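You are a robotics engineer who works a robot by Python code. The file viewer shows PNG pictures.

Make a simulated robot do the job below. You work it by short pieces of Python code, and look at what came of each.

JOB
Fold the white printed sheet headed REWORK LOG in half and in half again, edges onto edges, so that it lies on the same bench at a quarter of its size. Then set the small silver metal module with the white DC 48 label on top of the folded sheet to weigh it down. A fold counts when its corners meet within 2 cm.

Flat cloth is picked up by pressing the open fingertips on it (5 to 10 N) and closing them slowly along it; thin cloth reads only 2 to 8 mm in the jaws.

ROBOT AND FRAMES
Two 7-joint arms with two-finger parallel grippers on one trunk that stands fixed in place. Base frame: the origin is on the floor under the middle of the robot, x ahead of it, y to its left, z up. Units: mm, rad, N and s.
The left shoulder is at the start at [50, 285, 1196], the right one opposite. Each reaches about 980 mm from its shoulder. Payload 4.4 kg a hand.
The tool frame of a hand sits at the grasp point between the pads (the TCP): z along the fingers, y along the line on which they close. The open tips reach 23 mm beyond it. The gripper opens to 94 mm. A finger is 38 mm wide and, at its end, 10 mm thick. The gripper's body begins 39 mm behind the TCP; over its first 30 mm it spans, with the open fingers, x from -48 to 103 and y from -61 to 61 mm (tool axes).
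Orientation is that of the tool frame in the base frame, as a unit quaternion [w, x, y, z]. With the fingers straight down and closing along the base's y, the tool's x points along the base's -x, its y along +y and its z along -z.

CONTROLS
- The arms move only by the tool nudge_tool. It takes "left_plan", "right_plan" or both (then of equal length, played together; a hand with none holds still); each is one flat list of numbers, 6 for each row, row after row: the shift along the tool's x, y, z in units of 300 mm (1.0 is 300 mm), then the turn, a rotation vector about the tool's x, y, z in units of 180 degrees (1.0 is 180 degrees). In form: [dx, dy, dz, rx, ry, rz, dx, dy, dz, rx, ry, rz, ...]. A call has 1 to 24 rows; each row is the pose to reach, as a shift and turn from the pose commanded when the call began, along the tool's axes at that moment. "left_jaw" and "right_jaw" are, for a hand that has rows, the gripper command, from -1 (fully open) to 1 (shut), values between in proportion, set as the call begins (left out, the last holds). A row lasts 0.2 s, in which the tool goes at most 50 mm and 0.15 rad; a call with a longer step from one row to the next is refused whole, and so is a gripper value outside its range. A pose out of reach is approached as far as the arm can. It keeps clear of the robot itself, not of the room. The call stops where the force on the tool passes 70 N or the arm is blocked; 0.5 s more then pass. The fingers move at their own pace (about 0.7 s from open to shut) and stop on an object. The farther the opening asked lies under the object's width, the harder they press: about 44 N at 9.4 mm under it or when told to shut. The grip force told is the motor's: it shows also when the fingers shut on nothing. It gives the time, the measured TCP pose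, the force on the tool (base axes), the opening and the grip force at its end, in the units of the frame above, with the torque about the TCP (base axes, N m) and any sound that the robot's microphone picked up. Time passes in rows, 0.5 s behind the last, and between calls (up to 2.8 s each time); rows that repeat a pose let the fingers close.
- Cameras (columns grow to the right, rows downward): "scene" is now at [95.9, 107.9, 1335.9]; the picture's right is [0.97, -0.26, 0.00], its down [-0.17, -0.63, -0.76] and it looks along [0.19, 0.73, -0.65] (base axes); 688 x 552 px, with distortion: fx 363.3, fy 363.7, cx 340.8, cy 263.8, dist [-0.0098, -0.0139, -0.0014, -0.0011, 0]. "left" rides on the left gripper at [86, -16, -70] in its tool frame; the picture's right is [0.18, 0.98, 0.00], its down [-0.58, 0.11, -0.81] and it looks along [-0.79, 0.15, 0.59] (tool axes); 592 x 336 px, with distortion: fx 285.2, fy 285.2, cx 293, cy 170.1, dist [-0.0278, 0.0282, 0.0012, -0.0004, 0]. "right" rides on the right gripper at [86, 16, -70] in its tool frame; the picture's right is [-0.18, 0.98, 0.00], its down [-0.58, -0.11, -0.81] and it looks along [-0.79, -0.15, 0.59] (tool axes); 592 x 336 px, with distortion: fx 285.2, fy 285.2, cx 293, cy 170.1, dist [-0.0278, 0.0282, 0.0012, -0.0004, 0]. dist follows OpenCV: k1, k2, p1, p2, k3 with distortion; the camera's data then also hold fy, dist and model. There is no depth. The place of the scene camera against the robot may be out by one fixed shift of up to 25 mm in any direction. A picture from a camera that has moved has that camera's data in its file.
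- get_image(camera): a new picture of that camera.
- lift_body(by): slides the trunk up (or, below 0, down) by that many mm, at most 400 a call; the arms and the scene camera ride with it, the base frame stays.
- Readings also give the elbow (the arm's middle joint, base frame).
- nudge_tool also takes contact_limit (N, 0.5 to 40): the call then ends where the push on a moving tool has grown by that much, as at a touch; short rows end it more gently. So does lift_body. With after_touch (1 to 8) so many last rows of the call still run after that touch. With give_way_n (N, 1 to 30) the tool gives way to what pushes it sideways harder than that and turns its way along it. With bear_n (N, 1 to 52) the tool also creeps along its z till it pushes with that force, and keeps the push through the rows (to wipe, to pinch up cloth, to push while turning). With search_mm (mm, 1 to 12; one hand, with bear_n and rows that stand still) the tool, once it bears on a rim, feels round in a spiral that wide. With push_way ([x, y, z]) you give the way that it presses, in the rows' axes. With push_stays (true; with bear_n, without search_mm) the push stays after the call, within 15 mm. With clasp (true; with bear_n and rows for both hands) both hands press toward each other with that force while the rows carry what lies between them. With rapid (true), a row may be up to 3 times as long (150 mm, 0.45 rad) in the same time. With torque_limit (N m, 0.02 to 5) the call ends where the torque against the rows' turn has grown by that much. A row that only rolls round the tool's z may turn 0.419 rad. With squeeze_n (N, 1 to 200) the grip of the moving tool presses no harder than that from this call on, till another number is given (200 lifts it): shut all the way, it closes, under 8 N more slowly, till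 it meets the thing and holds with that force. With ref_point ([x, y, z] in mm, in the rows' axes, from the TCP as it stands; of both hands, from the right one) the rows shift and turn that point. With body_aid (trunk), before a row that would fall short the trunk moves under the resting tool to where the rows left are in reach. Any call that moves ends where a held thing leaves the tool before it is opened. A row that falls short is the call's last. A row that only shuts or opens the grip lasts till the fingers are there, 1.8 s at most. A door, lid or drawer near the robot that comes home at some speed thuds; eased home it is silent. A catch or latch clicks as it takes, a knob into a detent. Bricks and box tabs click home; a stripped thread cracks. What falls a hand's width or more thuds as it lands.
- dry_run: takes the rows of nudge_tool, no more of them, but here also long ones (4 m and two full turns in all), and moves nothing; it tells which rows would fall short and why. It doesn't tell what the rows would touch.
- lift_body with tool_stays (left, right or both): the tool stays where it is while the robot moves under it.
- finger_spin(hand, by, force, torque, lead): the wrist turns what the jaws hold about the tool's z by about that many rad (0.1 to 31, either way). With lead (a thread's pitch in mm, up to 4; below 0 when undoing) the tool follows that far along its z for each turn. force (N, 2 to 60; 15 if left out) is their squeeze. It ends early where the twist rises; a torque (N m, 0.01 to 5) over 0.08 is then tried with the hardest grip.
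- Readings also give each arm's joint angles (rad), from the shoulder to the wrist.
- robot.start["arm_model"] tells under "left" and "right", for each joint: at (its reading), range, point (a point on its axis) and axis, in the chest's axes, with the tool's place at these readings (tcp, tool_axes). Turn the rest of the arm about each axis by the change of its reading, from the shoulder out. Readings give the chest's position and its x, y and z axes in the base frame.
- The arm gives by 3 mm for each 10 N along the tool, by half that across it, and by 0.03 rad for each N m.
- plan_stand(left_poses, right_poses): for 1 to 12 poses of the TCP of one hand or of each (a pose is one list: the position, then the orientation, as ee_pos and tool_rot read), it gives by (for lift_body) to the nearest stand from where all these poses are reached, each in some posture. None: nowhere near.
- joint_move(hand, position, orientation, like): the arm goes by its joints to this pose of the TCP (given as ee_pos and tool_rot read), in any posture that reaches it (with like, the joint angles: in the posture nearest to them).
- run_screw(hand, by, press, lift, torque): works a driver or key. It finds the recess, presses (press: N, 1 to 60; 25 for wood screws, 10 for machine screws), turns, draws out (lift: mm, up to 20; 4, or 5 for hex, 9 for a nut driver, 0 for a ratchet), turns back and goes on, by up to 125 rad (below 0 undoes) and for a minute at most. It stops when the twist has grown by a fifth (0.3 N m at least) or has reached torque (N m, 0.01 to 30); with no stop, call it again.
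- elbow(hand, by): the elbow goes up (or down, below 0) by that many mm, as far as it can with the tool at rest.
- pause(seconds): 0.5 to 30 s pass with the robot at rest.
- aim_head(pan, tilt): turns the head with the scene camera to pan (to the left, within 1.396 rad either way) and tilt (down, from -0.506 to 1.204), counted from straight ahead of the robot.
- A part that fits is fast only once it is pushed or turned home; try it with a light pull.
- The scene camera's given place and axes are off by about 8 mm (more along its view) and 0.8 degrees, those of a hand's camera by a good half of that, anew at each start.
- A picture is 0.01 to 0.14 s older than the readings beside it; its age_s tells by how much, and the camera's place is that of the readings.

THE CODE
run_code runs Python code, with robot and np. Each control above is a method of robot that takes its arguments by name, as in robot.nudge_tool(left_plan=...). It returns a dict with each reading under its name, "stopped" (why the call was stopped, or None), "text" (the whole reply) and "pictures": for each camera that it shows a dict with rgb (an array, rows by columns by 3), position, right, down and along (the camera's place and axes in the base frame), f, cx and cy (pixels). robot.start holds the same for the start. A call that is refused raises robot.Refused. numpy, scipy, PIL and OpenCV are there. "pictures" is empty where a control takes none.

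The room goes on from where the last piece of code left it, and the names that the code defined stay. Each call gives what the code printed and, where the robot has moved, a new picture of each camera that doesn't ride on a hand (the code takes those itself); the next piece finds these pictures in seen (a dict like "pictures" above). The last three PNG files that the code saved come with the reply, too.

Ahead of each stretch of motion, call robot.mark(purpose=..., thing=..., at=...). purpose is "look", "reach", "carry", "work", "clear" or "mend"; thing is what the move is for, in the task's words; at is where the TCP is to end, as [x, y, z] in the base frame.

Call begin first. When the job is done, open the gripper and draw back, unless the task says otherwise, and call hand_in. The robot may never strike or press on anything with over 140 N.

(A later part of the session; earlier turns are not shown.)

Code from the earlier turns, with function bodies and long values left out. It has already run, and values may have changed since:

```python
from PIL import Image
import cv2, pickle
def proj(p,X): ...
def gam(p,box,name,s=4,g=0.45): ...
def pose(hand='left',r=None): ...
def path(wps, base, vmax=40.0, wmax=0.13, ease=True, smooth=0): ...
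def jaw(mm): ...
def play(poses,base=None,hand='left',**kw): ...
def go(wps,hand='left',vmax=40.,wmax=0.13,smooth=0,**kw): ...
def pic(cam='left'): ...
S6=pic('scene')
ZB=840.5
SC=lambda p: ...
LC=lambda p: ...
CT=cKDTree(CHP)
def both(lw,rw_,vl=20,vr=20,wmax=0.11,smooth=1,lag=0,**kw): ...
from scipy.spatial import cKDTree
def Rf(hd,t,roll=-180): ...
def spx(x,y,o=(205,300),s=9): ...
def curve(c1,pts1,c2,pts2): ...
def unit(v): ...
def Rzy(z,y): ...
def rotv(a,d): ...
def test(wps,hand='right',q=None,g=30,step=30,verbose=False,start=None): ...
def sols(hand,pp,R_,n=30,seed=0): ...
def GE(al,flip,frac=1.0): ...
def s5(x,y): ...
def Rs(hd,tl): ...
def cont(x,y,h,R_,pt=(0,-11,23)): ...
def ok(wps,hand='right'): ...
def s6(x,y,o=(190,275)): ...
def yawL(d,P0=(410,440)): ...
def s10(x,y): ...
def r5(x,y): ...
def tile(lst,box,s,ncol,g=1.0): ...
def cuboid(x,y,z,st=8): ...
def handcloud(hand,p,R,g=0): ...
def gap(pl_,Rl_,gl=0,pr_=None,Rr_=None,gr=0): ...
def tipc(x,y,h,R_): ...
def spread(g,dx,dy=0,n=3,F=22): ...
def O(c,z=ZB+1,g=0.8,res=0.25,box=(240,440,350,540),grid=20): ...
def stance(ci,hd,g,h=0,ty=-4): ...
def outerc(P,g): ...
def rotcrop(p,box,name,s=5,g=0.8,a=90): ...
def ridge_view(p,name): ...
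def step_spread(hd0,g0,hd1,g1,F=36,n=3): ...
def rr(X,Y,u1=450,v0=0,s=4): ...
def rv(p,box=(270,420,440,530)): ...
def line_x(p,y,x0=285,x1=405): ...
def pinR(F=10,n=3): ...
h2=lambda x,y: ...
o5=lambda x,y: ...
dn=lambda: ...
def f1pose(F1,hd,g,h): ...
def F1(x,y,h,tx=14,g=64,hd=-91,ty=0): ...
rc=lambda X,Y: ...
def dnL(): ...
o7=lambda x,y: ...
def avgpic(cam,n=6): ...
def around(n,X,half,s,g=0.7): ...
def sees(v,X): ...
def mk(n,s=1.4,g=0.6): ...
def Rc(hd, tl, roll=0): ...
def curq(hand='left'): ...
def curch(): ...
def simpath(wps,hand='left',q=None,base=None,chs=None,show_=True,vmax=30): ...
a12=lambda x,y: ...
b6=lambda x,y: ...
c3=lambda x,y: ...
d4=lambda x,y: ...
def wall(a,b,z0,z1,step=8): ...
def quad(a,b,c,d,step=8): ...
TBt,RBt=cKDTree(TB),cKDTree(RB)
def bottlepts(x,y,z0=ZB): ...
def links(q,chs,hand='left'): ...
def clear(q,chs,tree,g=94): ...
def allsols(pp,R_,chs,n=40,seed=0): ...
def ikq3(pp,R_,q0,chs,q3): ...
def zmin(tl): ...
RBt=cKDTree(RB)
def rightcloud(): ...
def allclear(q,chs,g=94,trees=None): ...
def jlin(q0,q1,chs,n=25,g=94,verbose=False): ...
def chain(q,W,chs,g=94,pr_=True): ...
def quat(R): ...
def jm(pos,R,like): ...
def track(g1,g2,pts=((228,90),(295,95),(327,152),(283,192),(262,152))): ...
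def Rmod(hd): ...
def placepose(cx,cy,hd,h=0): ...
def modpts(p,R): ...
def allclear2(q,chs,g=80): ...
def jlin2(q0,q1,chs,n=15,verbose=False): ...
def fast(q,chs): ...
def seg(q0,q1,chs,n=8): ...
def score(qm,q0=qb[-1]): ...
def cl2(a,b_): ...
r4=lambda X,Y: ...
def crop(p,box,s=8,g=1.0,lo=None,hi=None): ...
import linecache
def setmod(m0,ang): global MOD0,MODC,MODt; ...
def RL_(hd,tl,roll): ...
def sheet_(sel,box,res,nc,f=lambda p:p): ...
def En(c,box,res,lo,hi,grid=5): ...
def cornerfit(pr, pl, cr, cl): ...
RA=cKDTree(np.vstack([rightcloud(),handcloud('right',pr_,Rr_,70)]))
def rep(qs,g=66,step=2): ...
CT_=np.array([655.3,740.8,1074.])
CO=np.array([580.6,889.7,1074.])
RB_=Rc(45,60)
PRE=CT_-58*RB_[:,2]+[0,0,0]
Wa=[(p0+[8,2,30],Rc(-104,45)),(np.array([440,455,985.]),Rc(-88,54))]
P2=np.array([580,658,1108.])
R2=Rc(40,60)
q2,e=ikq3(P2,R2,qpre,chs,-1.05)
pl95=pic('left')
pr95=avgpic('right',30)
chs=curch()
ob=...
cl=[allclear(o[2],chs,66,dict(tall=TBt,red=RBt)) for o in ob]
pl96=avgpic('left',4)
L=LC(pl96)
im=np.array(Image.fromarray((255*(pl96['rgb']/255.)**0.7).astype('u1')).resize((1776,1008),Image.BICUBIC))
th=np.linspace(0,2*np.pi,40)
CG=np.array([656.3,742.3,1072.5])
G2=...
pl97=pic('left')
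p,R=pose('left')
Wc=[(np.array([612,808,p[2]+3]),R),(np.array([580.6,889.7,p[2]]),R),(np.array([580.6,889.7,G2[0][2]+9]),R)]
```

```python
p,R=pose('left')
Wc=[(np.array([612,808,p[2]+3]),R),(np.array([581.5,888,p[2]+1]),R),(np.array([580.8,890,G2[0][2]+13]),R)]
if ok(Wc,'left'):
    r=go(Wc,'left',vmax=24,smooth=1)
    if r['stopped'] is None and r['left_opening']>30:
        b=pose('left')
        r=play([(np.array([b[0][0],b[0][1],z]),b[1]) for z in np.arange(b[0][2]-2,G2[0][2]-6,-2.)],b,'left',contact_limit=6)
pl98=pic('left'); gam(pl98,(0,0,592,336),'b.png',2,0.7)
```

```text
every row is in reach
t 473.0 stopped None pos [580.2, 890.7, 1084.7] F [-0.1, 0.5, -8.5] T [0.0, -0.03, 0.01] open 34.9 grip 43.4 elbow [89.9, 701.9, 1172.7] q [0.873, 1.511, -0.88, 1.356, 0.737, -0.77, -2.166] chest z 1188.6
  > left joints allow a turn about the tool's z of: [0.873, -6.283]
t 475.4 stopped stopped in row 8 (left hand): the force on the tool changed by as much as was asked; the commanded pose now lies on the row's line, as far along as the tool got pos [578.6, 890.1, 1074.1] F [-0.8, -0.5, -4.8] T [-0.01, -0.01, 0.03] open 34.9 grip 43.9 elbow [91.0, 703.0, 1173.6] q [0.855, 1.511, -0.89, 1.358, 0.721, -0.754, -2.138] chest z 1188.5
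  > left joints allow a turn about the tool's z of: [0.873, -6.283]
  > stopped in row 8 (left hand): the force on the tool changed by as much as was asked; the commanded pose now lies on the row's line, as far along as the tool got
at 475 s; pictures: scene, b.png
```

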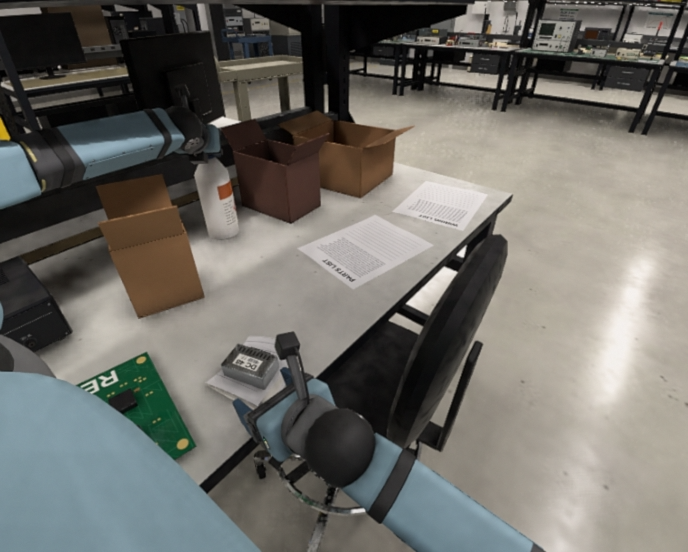

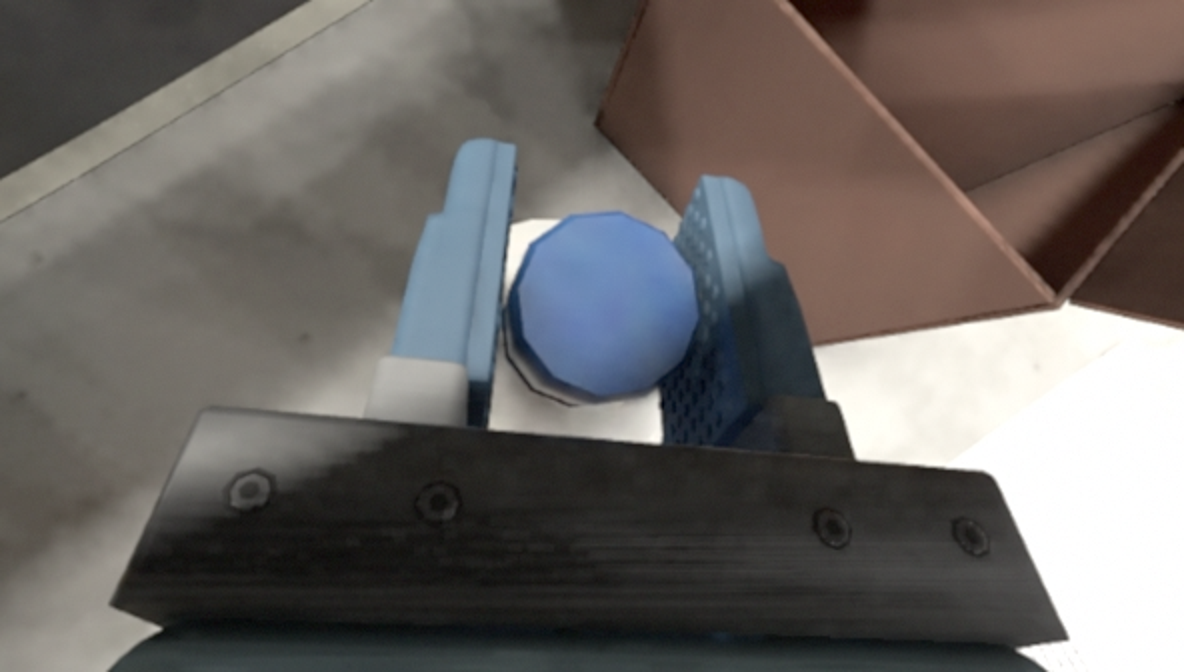

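```python
pr99=avgpic('right',30); En(pr99,(278,318,378,412),0.045,110,175).save('a.png')
ps99=avgpic('scene',12); crop(ps99,(195,325,315,420),9,lo=60,hi=230).save('b.png')
chs=curch(); p,R=pose('left')
BO=cKDTree(bottlepts(579,890,ZB))
TR=dict(tall=TBt,red=RBt,bottle=BO,right=RA,chair=CT)
Wo=[(p-R[:,2]*62,R),(np.array([530,760,1125.]),Rc(40,58)),(np.array([520,560,1125.]),Rc(12,54))]
oo=simpath(Wo,show_=False,vmax=30); rep([o[2] for o in oo],70,1)
pr_,Rr_=pose('right'); Wr=[(pr_+[-2,-30,22],Rr_),(np.array([290,235,975.]),Rc(80,62))]
for p_,R_,q,e,pts in simpath(Wr,'right',show_=False,vmax=35):
    C,rad,_,_,_=links(q,chs,'right'); H=handcloud('right',p_,R_,94)
    print('R',p_.round(),round(e,1),'elbow',pts[3].round(),np.round(q,2).tolist(),'chair',round(min((CT.query(C)[0]-rad).min(),CT.query(H)[0].min())))
ok(Wo,'left'); ok(Wr,'right')
```

```text
[ 560.  872. 1089.] hd 45 tl 60 roll 0 el [  66.  706. 1191.] [0.85, 1.58, -0.9, 1.46, 0.72, -0.78, -2.07] {'tall': 47, 'red': 136, 'bottle': 19, 'right': 218, 'chair': 413, 'shelf': 99, 'bench': 220}
[ 542.  854. 1104.] hd 45 tl 60 roll 0 el [  46.  706. 1209.] [0.84, 1.65, -0.91, 1.56, 0.73, -0.81, -2.02] {'tall': 53, 'red': 160, 'bottle': 31, 'right': 218, 'chair': 413, 'shelf': 81, 'bench': 235}
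[ 537.  826. 1111.] hd 43 tl 60 roll 0 el [  37.  706. 1217.] [0.85, 1.68, -0.91, 1.64, 0.74, -0.85, -2.0] {'tall': 62, 'red': 163, 'bottle': 42, 'right': 218, 'chair': 413, 'shelf': 73, 'bench': 242}
[ 534.  797. 1117.] hd 42 tl 59 roll 0 el [  31.  705. 1222.] [0.85, 1.69, -0.9, 1.72, 0.75, -0.88, -1.99] {'tall': 78, 'red': 158, 'bottle': 61, 'right': 218, 'chair': 413, 'shelf': 68, 'bench': 248}
[ 531.  768. 1123.] hd 40 tl 58 roll 0 el [  27.  704. 1225.] [0.86, 1.71, -0.89, 1.79, 0.76, -0.92, -1.98] {'tall': 91, 'red': 159, 'bottle': 82, 'right': 218, 'chair': 413, 'shelf': 65, 'bench': 255}
[ 529.  738. 1125.] hd 37 tl 58 roll 0 el [  23.  704. 1229.] [0.86, 1.72, -0.89, 1.86, 0.78, -0.92, -2.0] {'tall': 87, 'red': 163, 'bottle': 104, 'right': 218, 'chair': 413, 'shelf': 61, 'bench': 256}
[ 527.  709. 1125.] hd 33 tl 57 roll 0 el [  19.  703. 1232.] [0.86, 1.73, -0.89, 1.92, 0.8, -0.91, -2.02] {'tall': 87, 'red': 174, 'bottle': 128, 'right': 218, 'chair': 404, 'shelf': 58, 'bench': 256}
[ 526.  679. 1125.] hd 29 tl 56 roll 0 el [  18.  703. 1233.] [0.87, 1.74, -0.88, 1.97, 0.82, -0.9, -2.04] {'tall': 93, 'red': 190, 'bottle': 154, 'right': 218, 'chair': 383, 'shelf': 57, 'bench': 256}
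[ 524.  649. 1125.] hd 25 tl 56 roll 0 el [  18.  703. 1233.] [0.87, 1.73, -0.88, 2.03, 0.85, -0.89, -2.07] {'tall': 99, 'red': 208, 'bottle': 181, 'right': 218, 'chair': 360, 'shelf': 57, 'bench': 256}
[ 523.  619. 1125.] hd 20 tl 55 roll 0 el [  20.  704. 1231.] [0.87, 1.73, -0.87, 2.07, 0.87, -0.89, -2.1] {'tall': 108, 'red': 216, 'bottle': 210, 'right': 218, 'chair': 336, 'shelf': 59, 'bench': 256}
[ 521.  590. 1125.] hd 16 tl 55 roll 0 el [  24.  704. 1228.] [0.87, 1.71, -0.85, 2.12, 0.9, -0.89, -2.13] {'tall': 122, 'red': 225, 'bottle': 239, 'right': 218, 'chair': 312, 'shelf': 62, 'bench': 256}
[ 520.  560. 1125.] hd 12 tl 54 roll 0 el [  30.  705. 1222.] [0.88, 1.69, -0.84, 2.16, 0.93, -0.9, -2.17] {'tall': 139, 'red': 239, 'bottle': 267, 'right': 218, 'chair': 286, 'shelf': 68, 'bench': 256}
[ 520.  560. 1125.] hd 12 tl 54 roll 0 el [  30.  705. 1222.] [0.88, 1.69, -0.84, 2.16, 0.93, -0.9, -2.17] {'tall': 139, 'red': 239, 'bottle': 267, 'right': 218, 'chair': 286, 'shelf': 68, 'bench': 256}
R [299. 344. 906.] 0.0 elbow [ 325. -189.  885.] [0.73, -0.18, -1.5, 1.69, -2.75, 0.76, 0.39] chair 85
R [297. 317. 924.] 0.0 elbow [ 331. -209.  885.] [0.74, -0.13, -1.48, 1.79, -2.75, 0.83, 0.41] chair 85
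R [294. 289. 941.] 0.0 elbow [ 336. -228.  886.] [0.75, -0.09, -1.46, 1.88, -2.75, 0.9, 0.43] chair 85
R [292. 262. 958.] 0.0 elbow [ 342. -246.  888.] [0.76, -0.04, -1.44, 1.98, -2.74, 0.96, 0.45] chair 86
R [290. 235. 975.] 0.0 elbow [ 347. -264.  891.] [0.78, -0.0, -1.42, 2.06, -2.72, 1.02, 0.47] chair 92
every row is in reach
every row is in reach
at 475 s; pictures: scene, a.png, b.png
```

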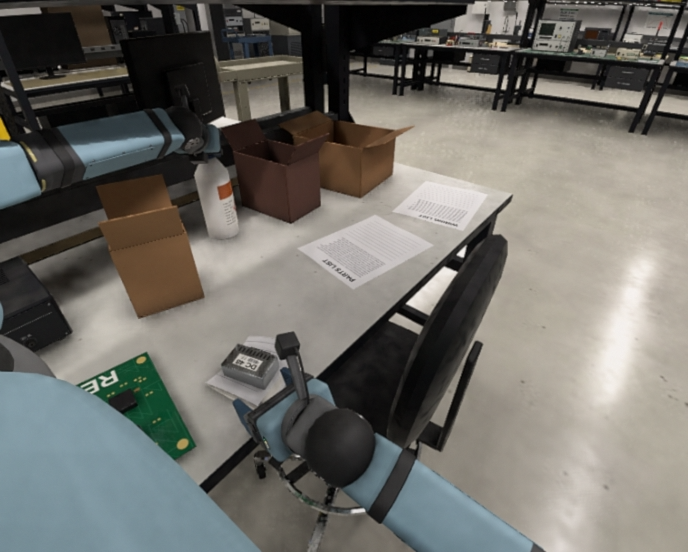

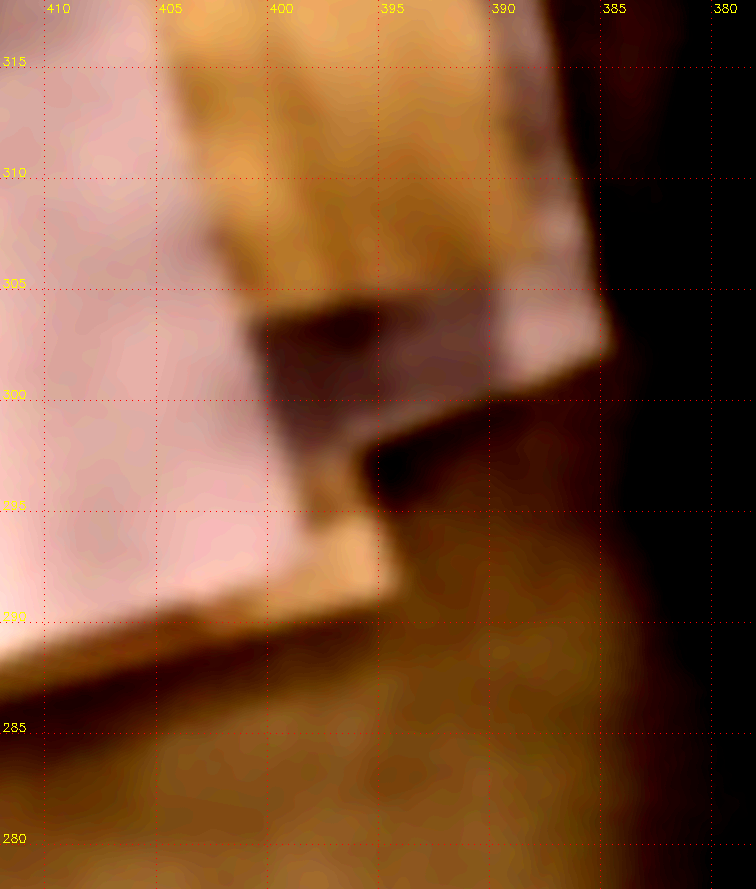

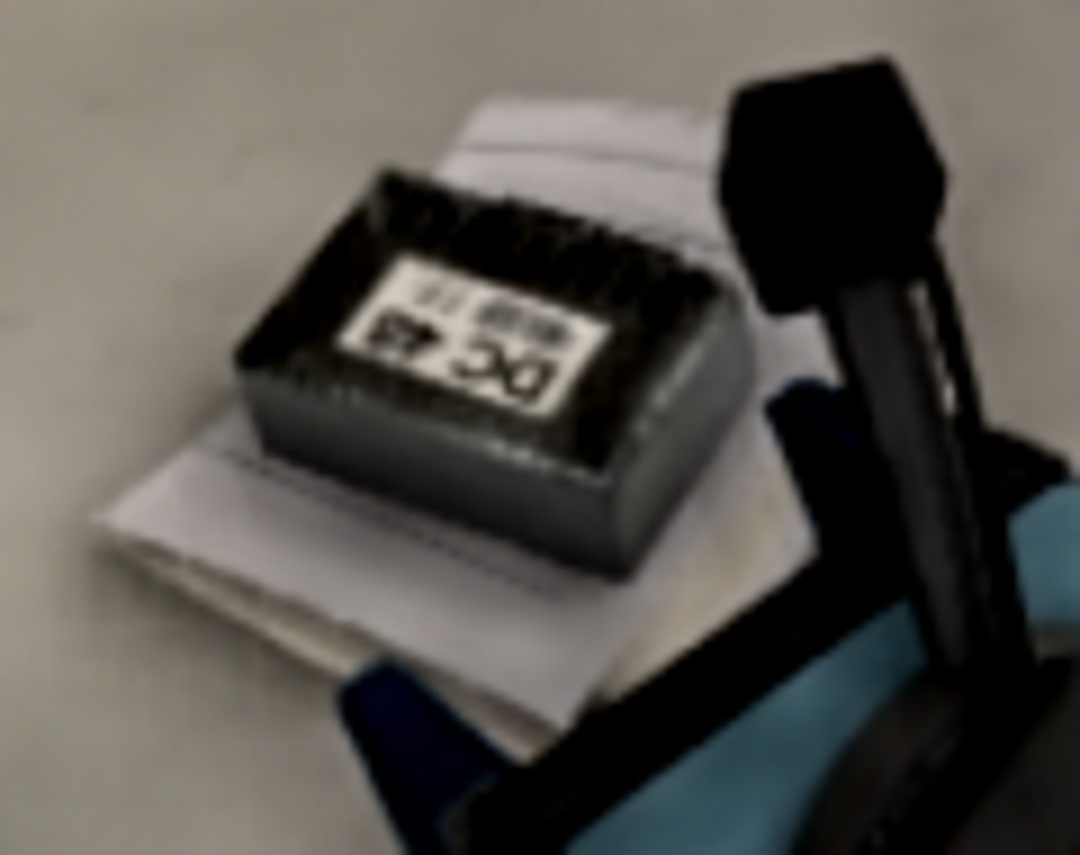

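```python
p,R=pose('left')
robot.mark(purpose='clear',thing='bottle, back in its place',at=[520.,560.,1125.])
r=play([(p+[0,0,-1.0],R)]*2,(p,R),'left',left_jaw=jaw(84))
if r['left_opening']>75:
    r=both(Wo,Wr,vl=30,vr=16,wmax=0.11,smooth=1,left_jaw=-1.0,right_jaw=-1.0)
    print({k:round(v) for k,v in allclear(curq(),curch(),94,TR).items()})
psF=avgpic('scene',12); prF=avgpic('right',12); plF=avgpic('left',6)
crop(psF,(195,325,315,420),9,lo=60,hi=230).save('a.png')
Image.fromarray(prF['rgb']).resize((1184,672),Image.LANCZOS).save('b.png')
Image.fromarray(plF['rgb']).resize((1184,672),Image.LANCZOS).save('c.png')
```

```text
t 477.0 stopped None pos [579.3, 890.3, 1071.7] F [-0.2, 0.4, -0.5] T [0.03, 0.0, -0.02] open 83.6 grip 0.1 elbow [90.0, 704.1, 1171.2] q [0.852, 1.508, -0.89, 1.351, 0.717, -0.747, -2.136] chest z 1187.6
  > left joints allow a turn about the tool's z of: [0.873, -6.283]
t 480.3 stopped None pos [520.8, 560.1, 1124.6] F [-0.4, -0.6, -0.5] T [0.01, 0.0, 0.0] open 93.4 grip 0.1 elbow [30.5, 703.4, 1224.0] q [0.88, 1.689, -0.845, 2.157, 0.918, -0.906, -2.164] chest z 1190.4
  > left joints allow a turn about the tool's z of: [0.873, -5.236]
  > right joints allow a turn about the tool's z of: [0.873, -4.189]
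R [290.4, 234.5, 972.8] [-0.4, 0.2, 0.3] 93.6
{'tall': 136, 'red': 234, 'bottle': 257, 'right': 218, 'chair': 275, 'shelf': 67, 'bench': 256}
at 480 s; pictures: scene, a.png, b.png, c.png
```

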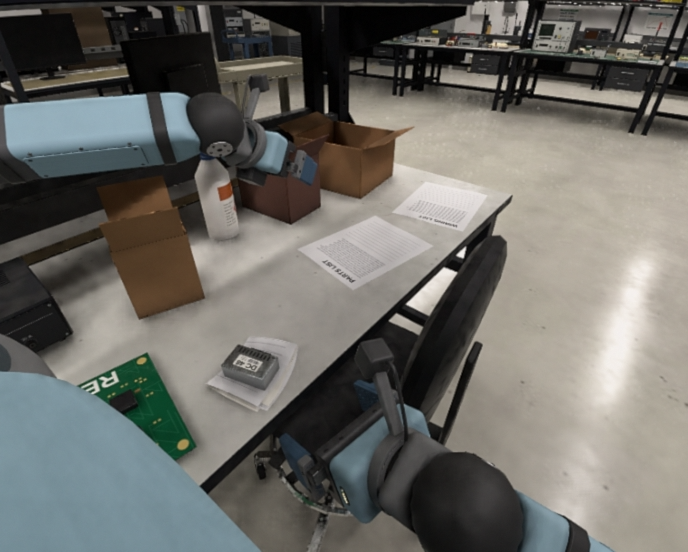

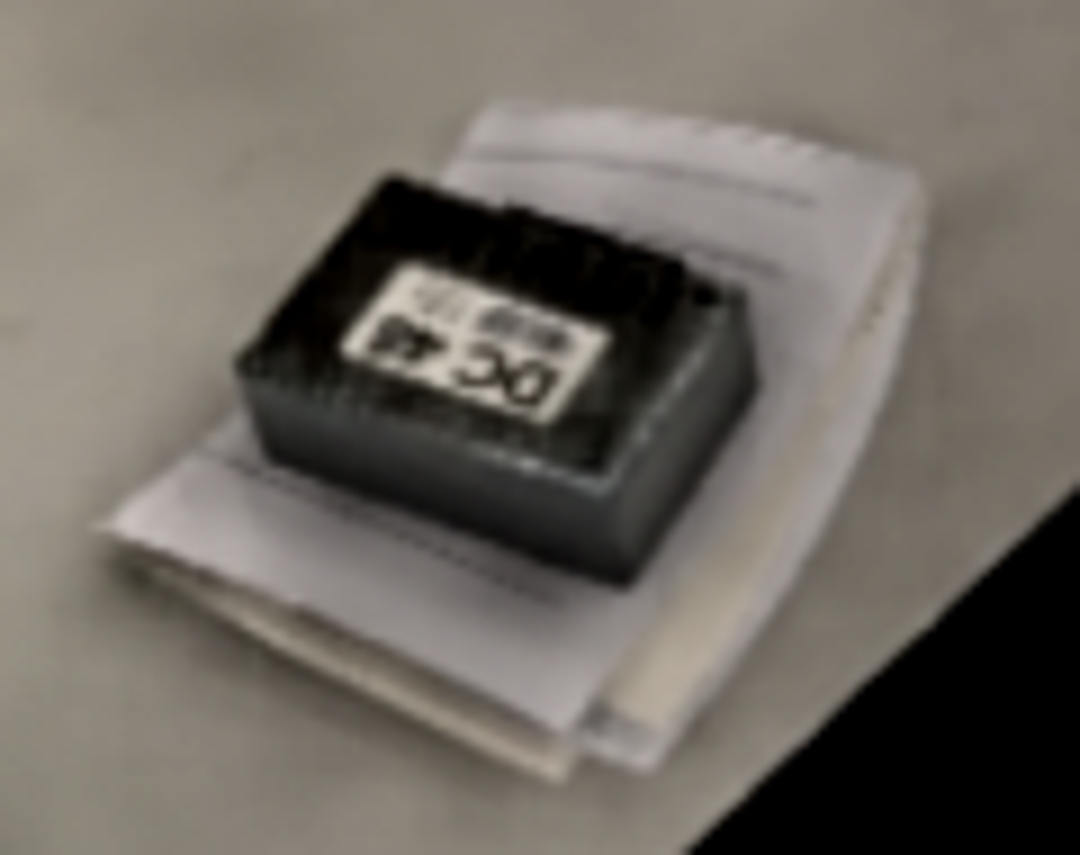

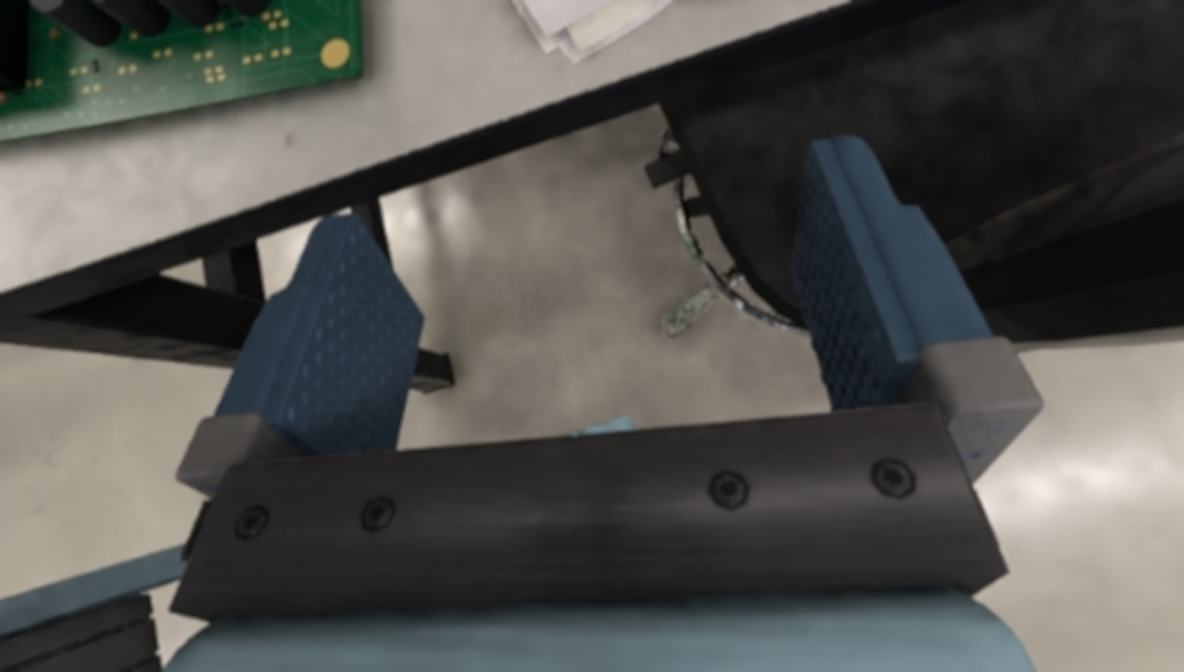

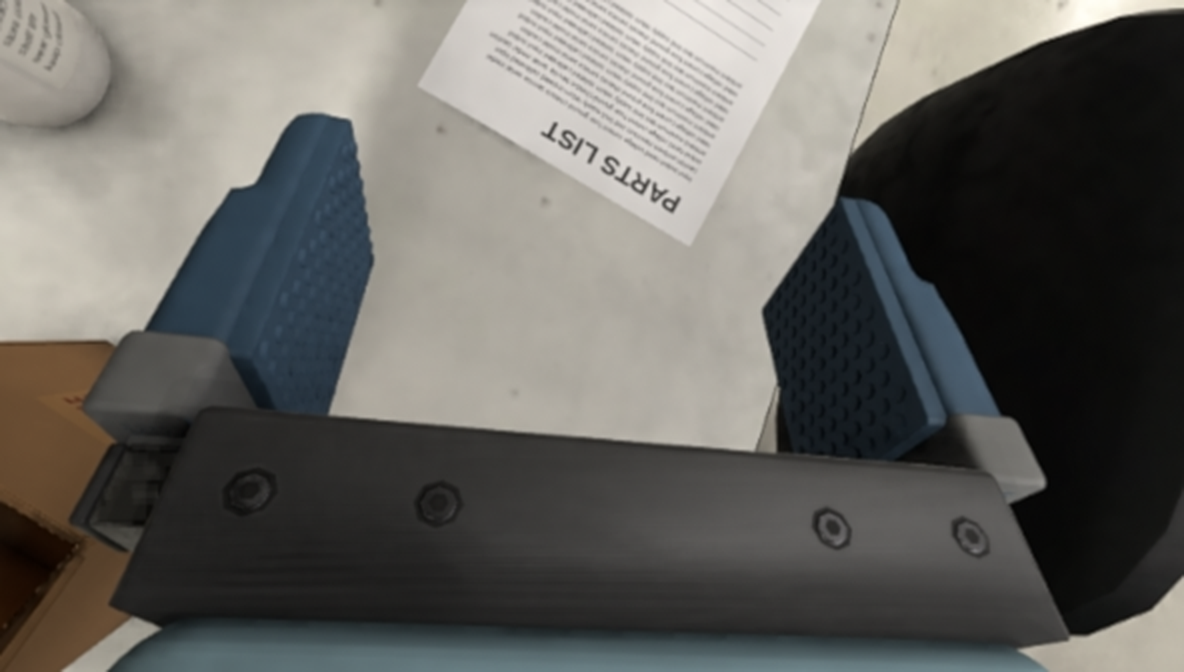

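```python
psF=avgpic('scene',30); prF=avgpic('right',30)
En(prF,(272,322,372,422),0.055,120,200).save('a.png')
En(SC(psF),(272,322,372,422),0.055,110,195).save('b.png')
print(prF['position'],SC(psF)['position'])
ims=[O(SC(p),ZB,box=(100,1100,300,1100),res=1.3,grid=0) for p in (S6,psF)]
w,h=ims[0].size; T=Image.new('RGB',(w*2,h+400))
for i,im in enumerate(ims): T.paste(im,(i*w,0))
for i,p in enumerate((S6,psF)):
    u,v=proj(SC(p),[580,890,940])[0].round().astype(int)
    T.paste(Image.fromarray(p['rgb'][v-50:v+50,u-60:u+60]).resize((480,400),Image.BICUBIC),(i*w,h))
T.save('c.png')
```

```text
[ 304.3  209.8 1081.8] [ 129.    90.6 1344.6]
at 480 s; pictures: a.png, b.png, c.png
```

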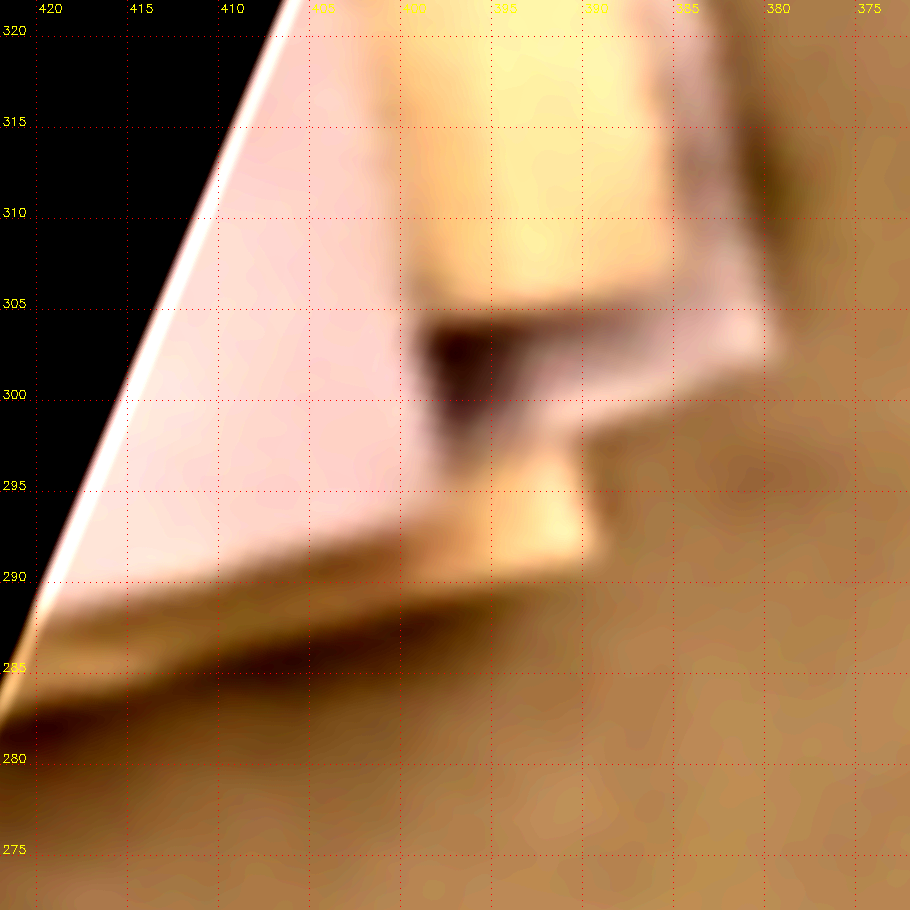

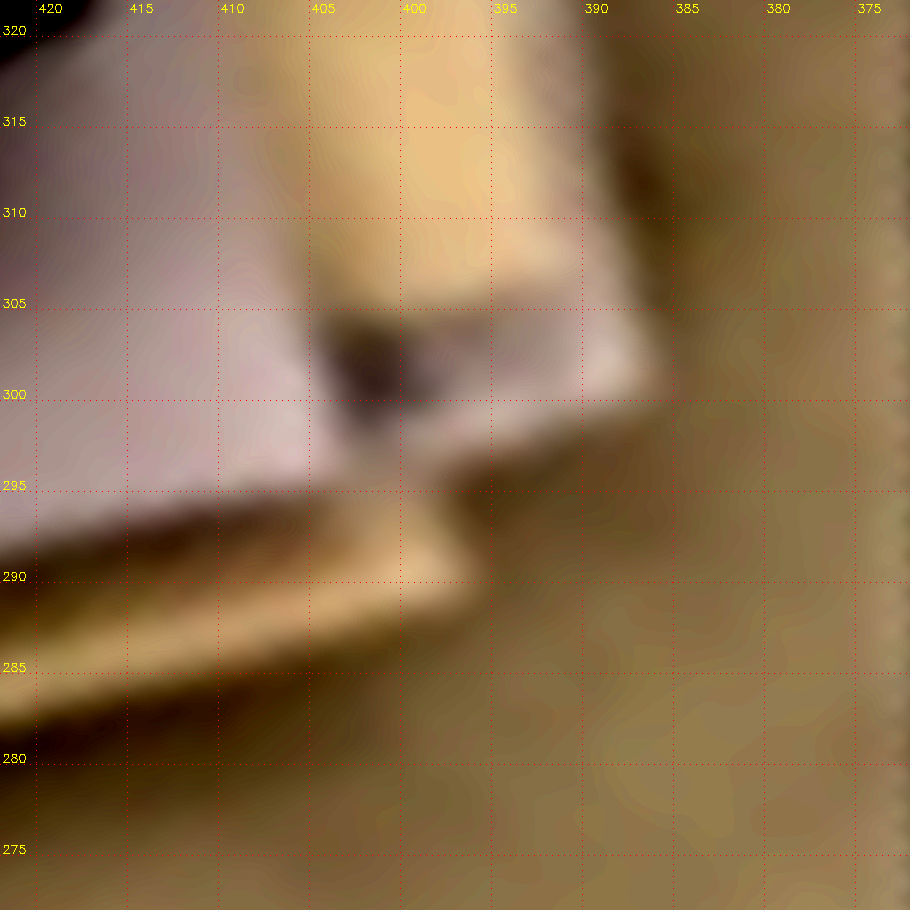

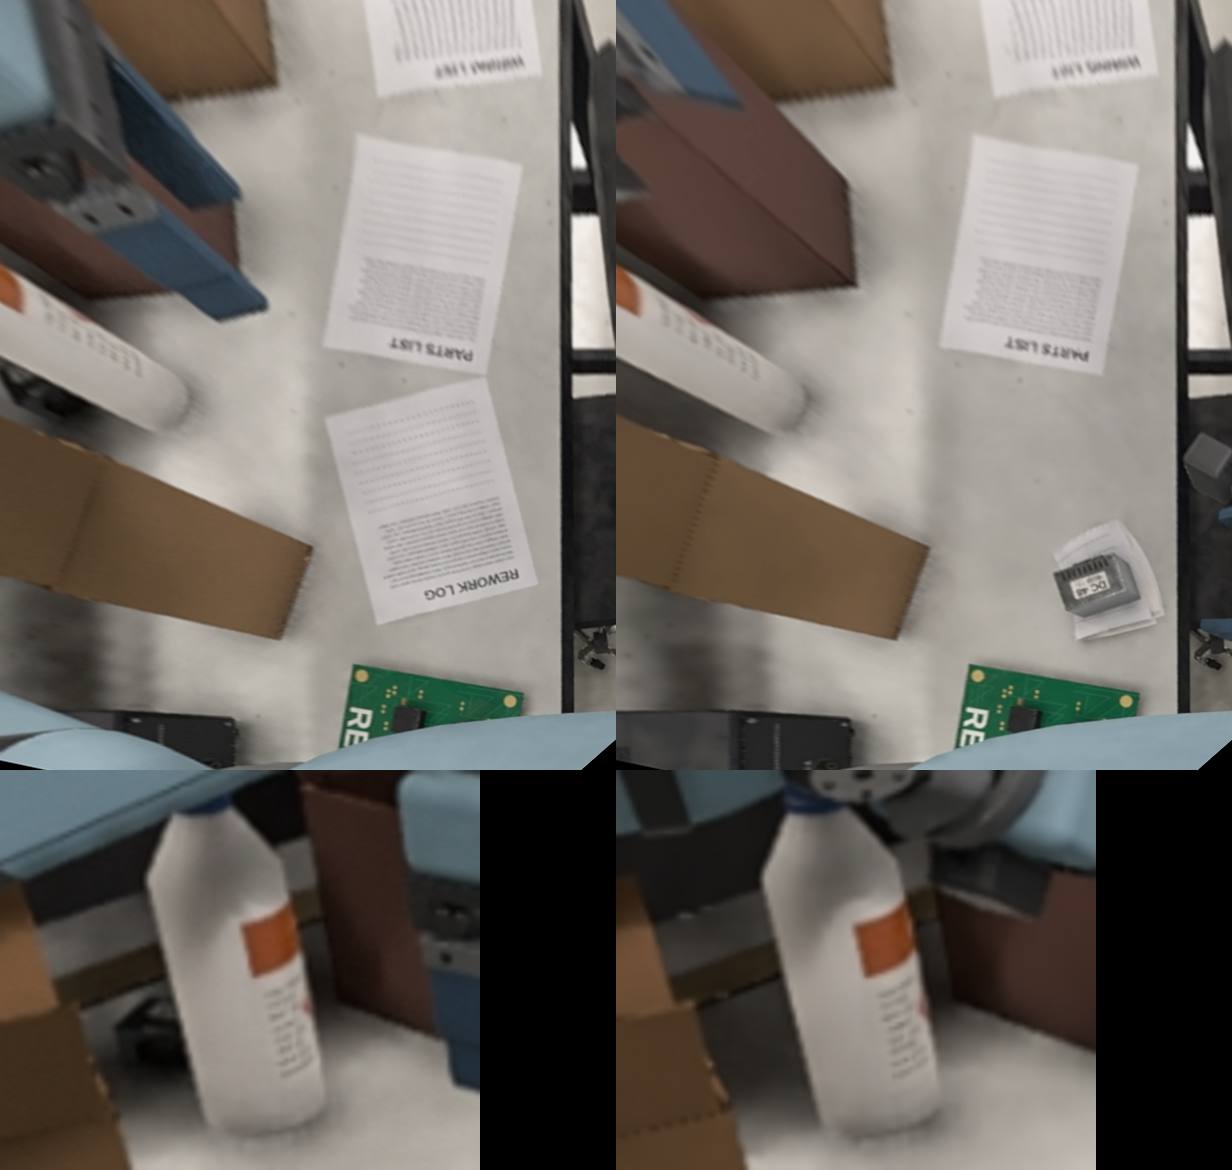

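Request:
hand_in()

```text
Handed in.
```

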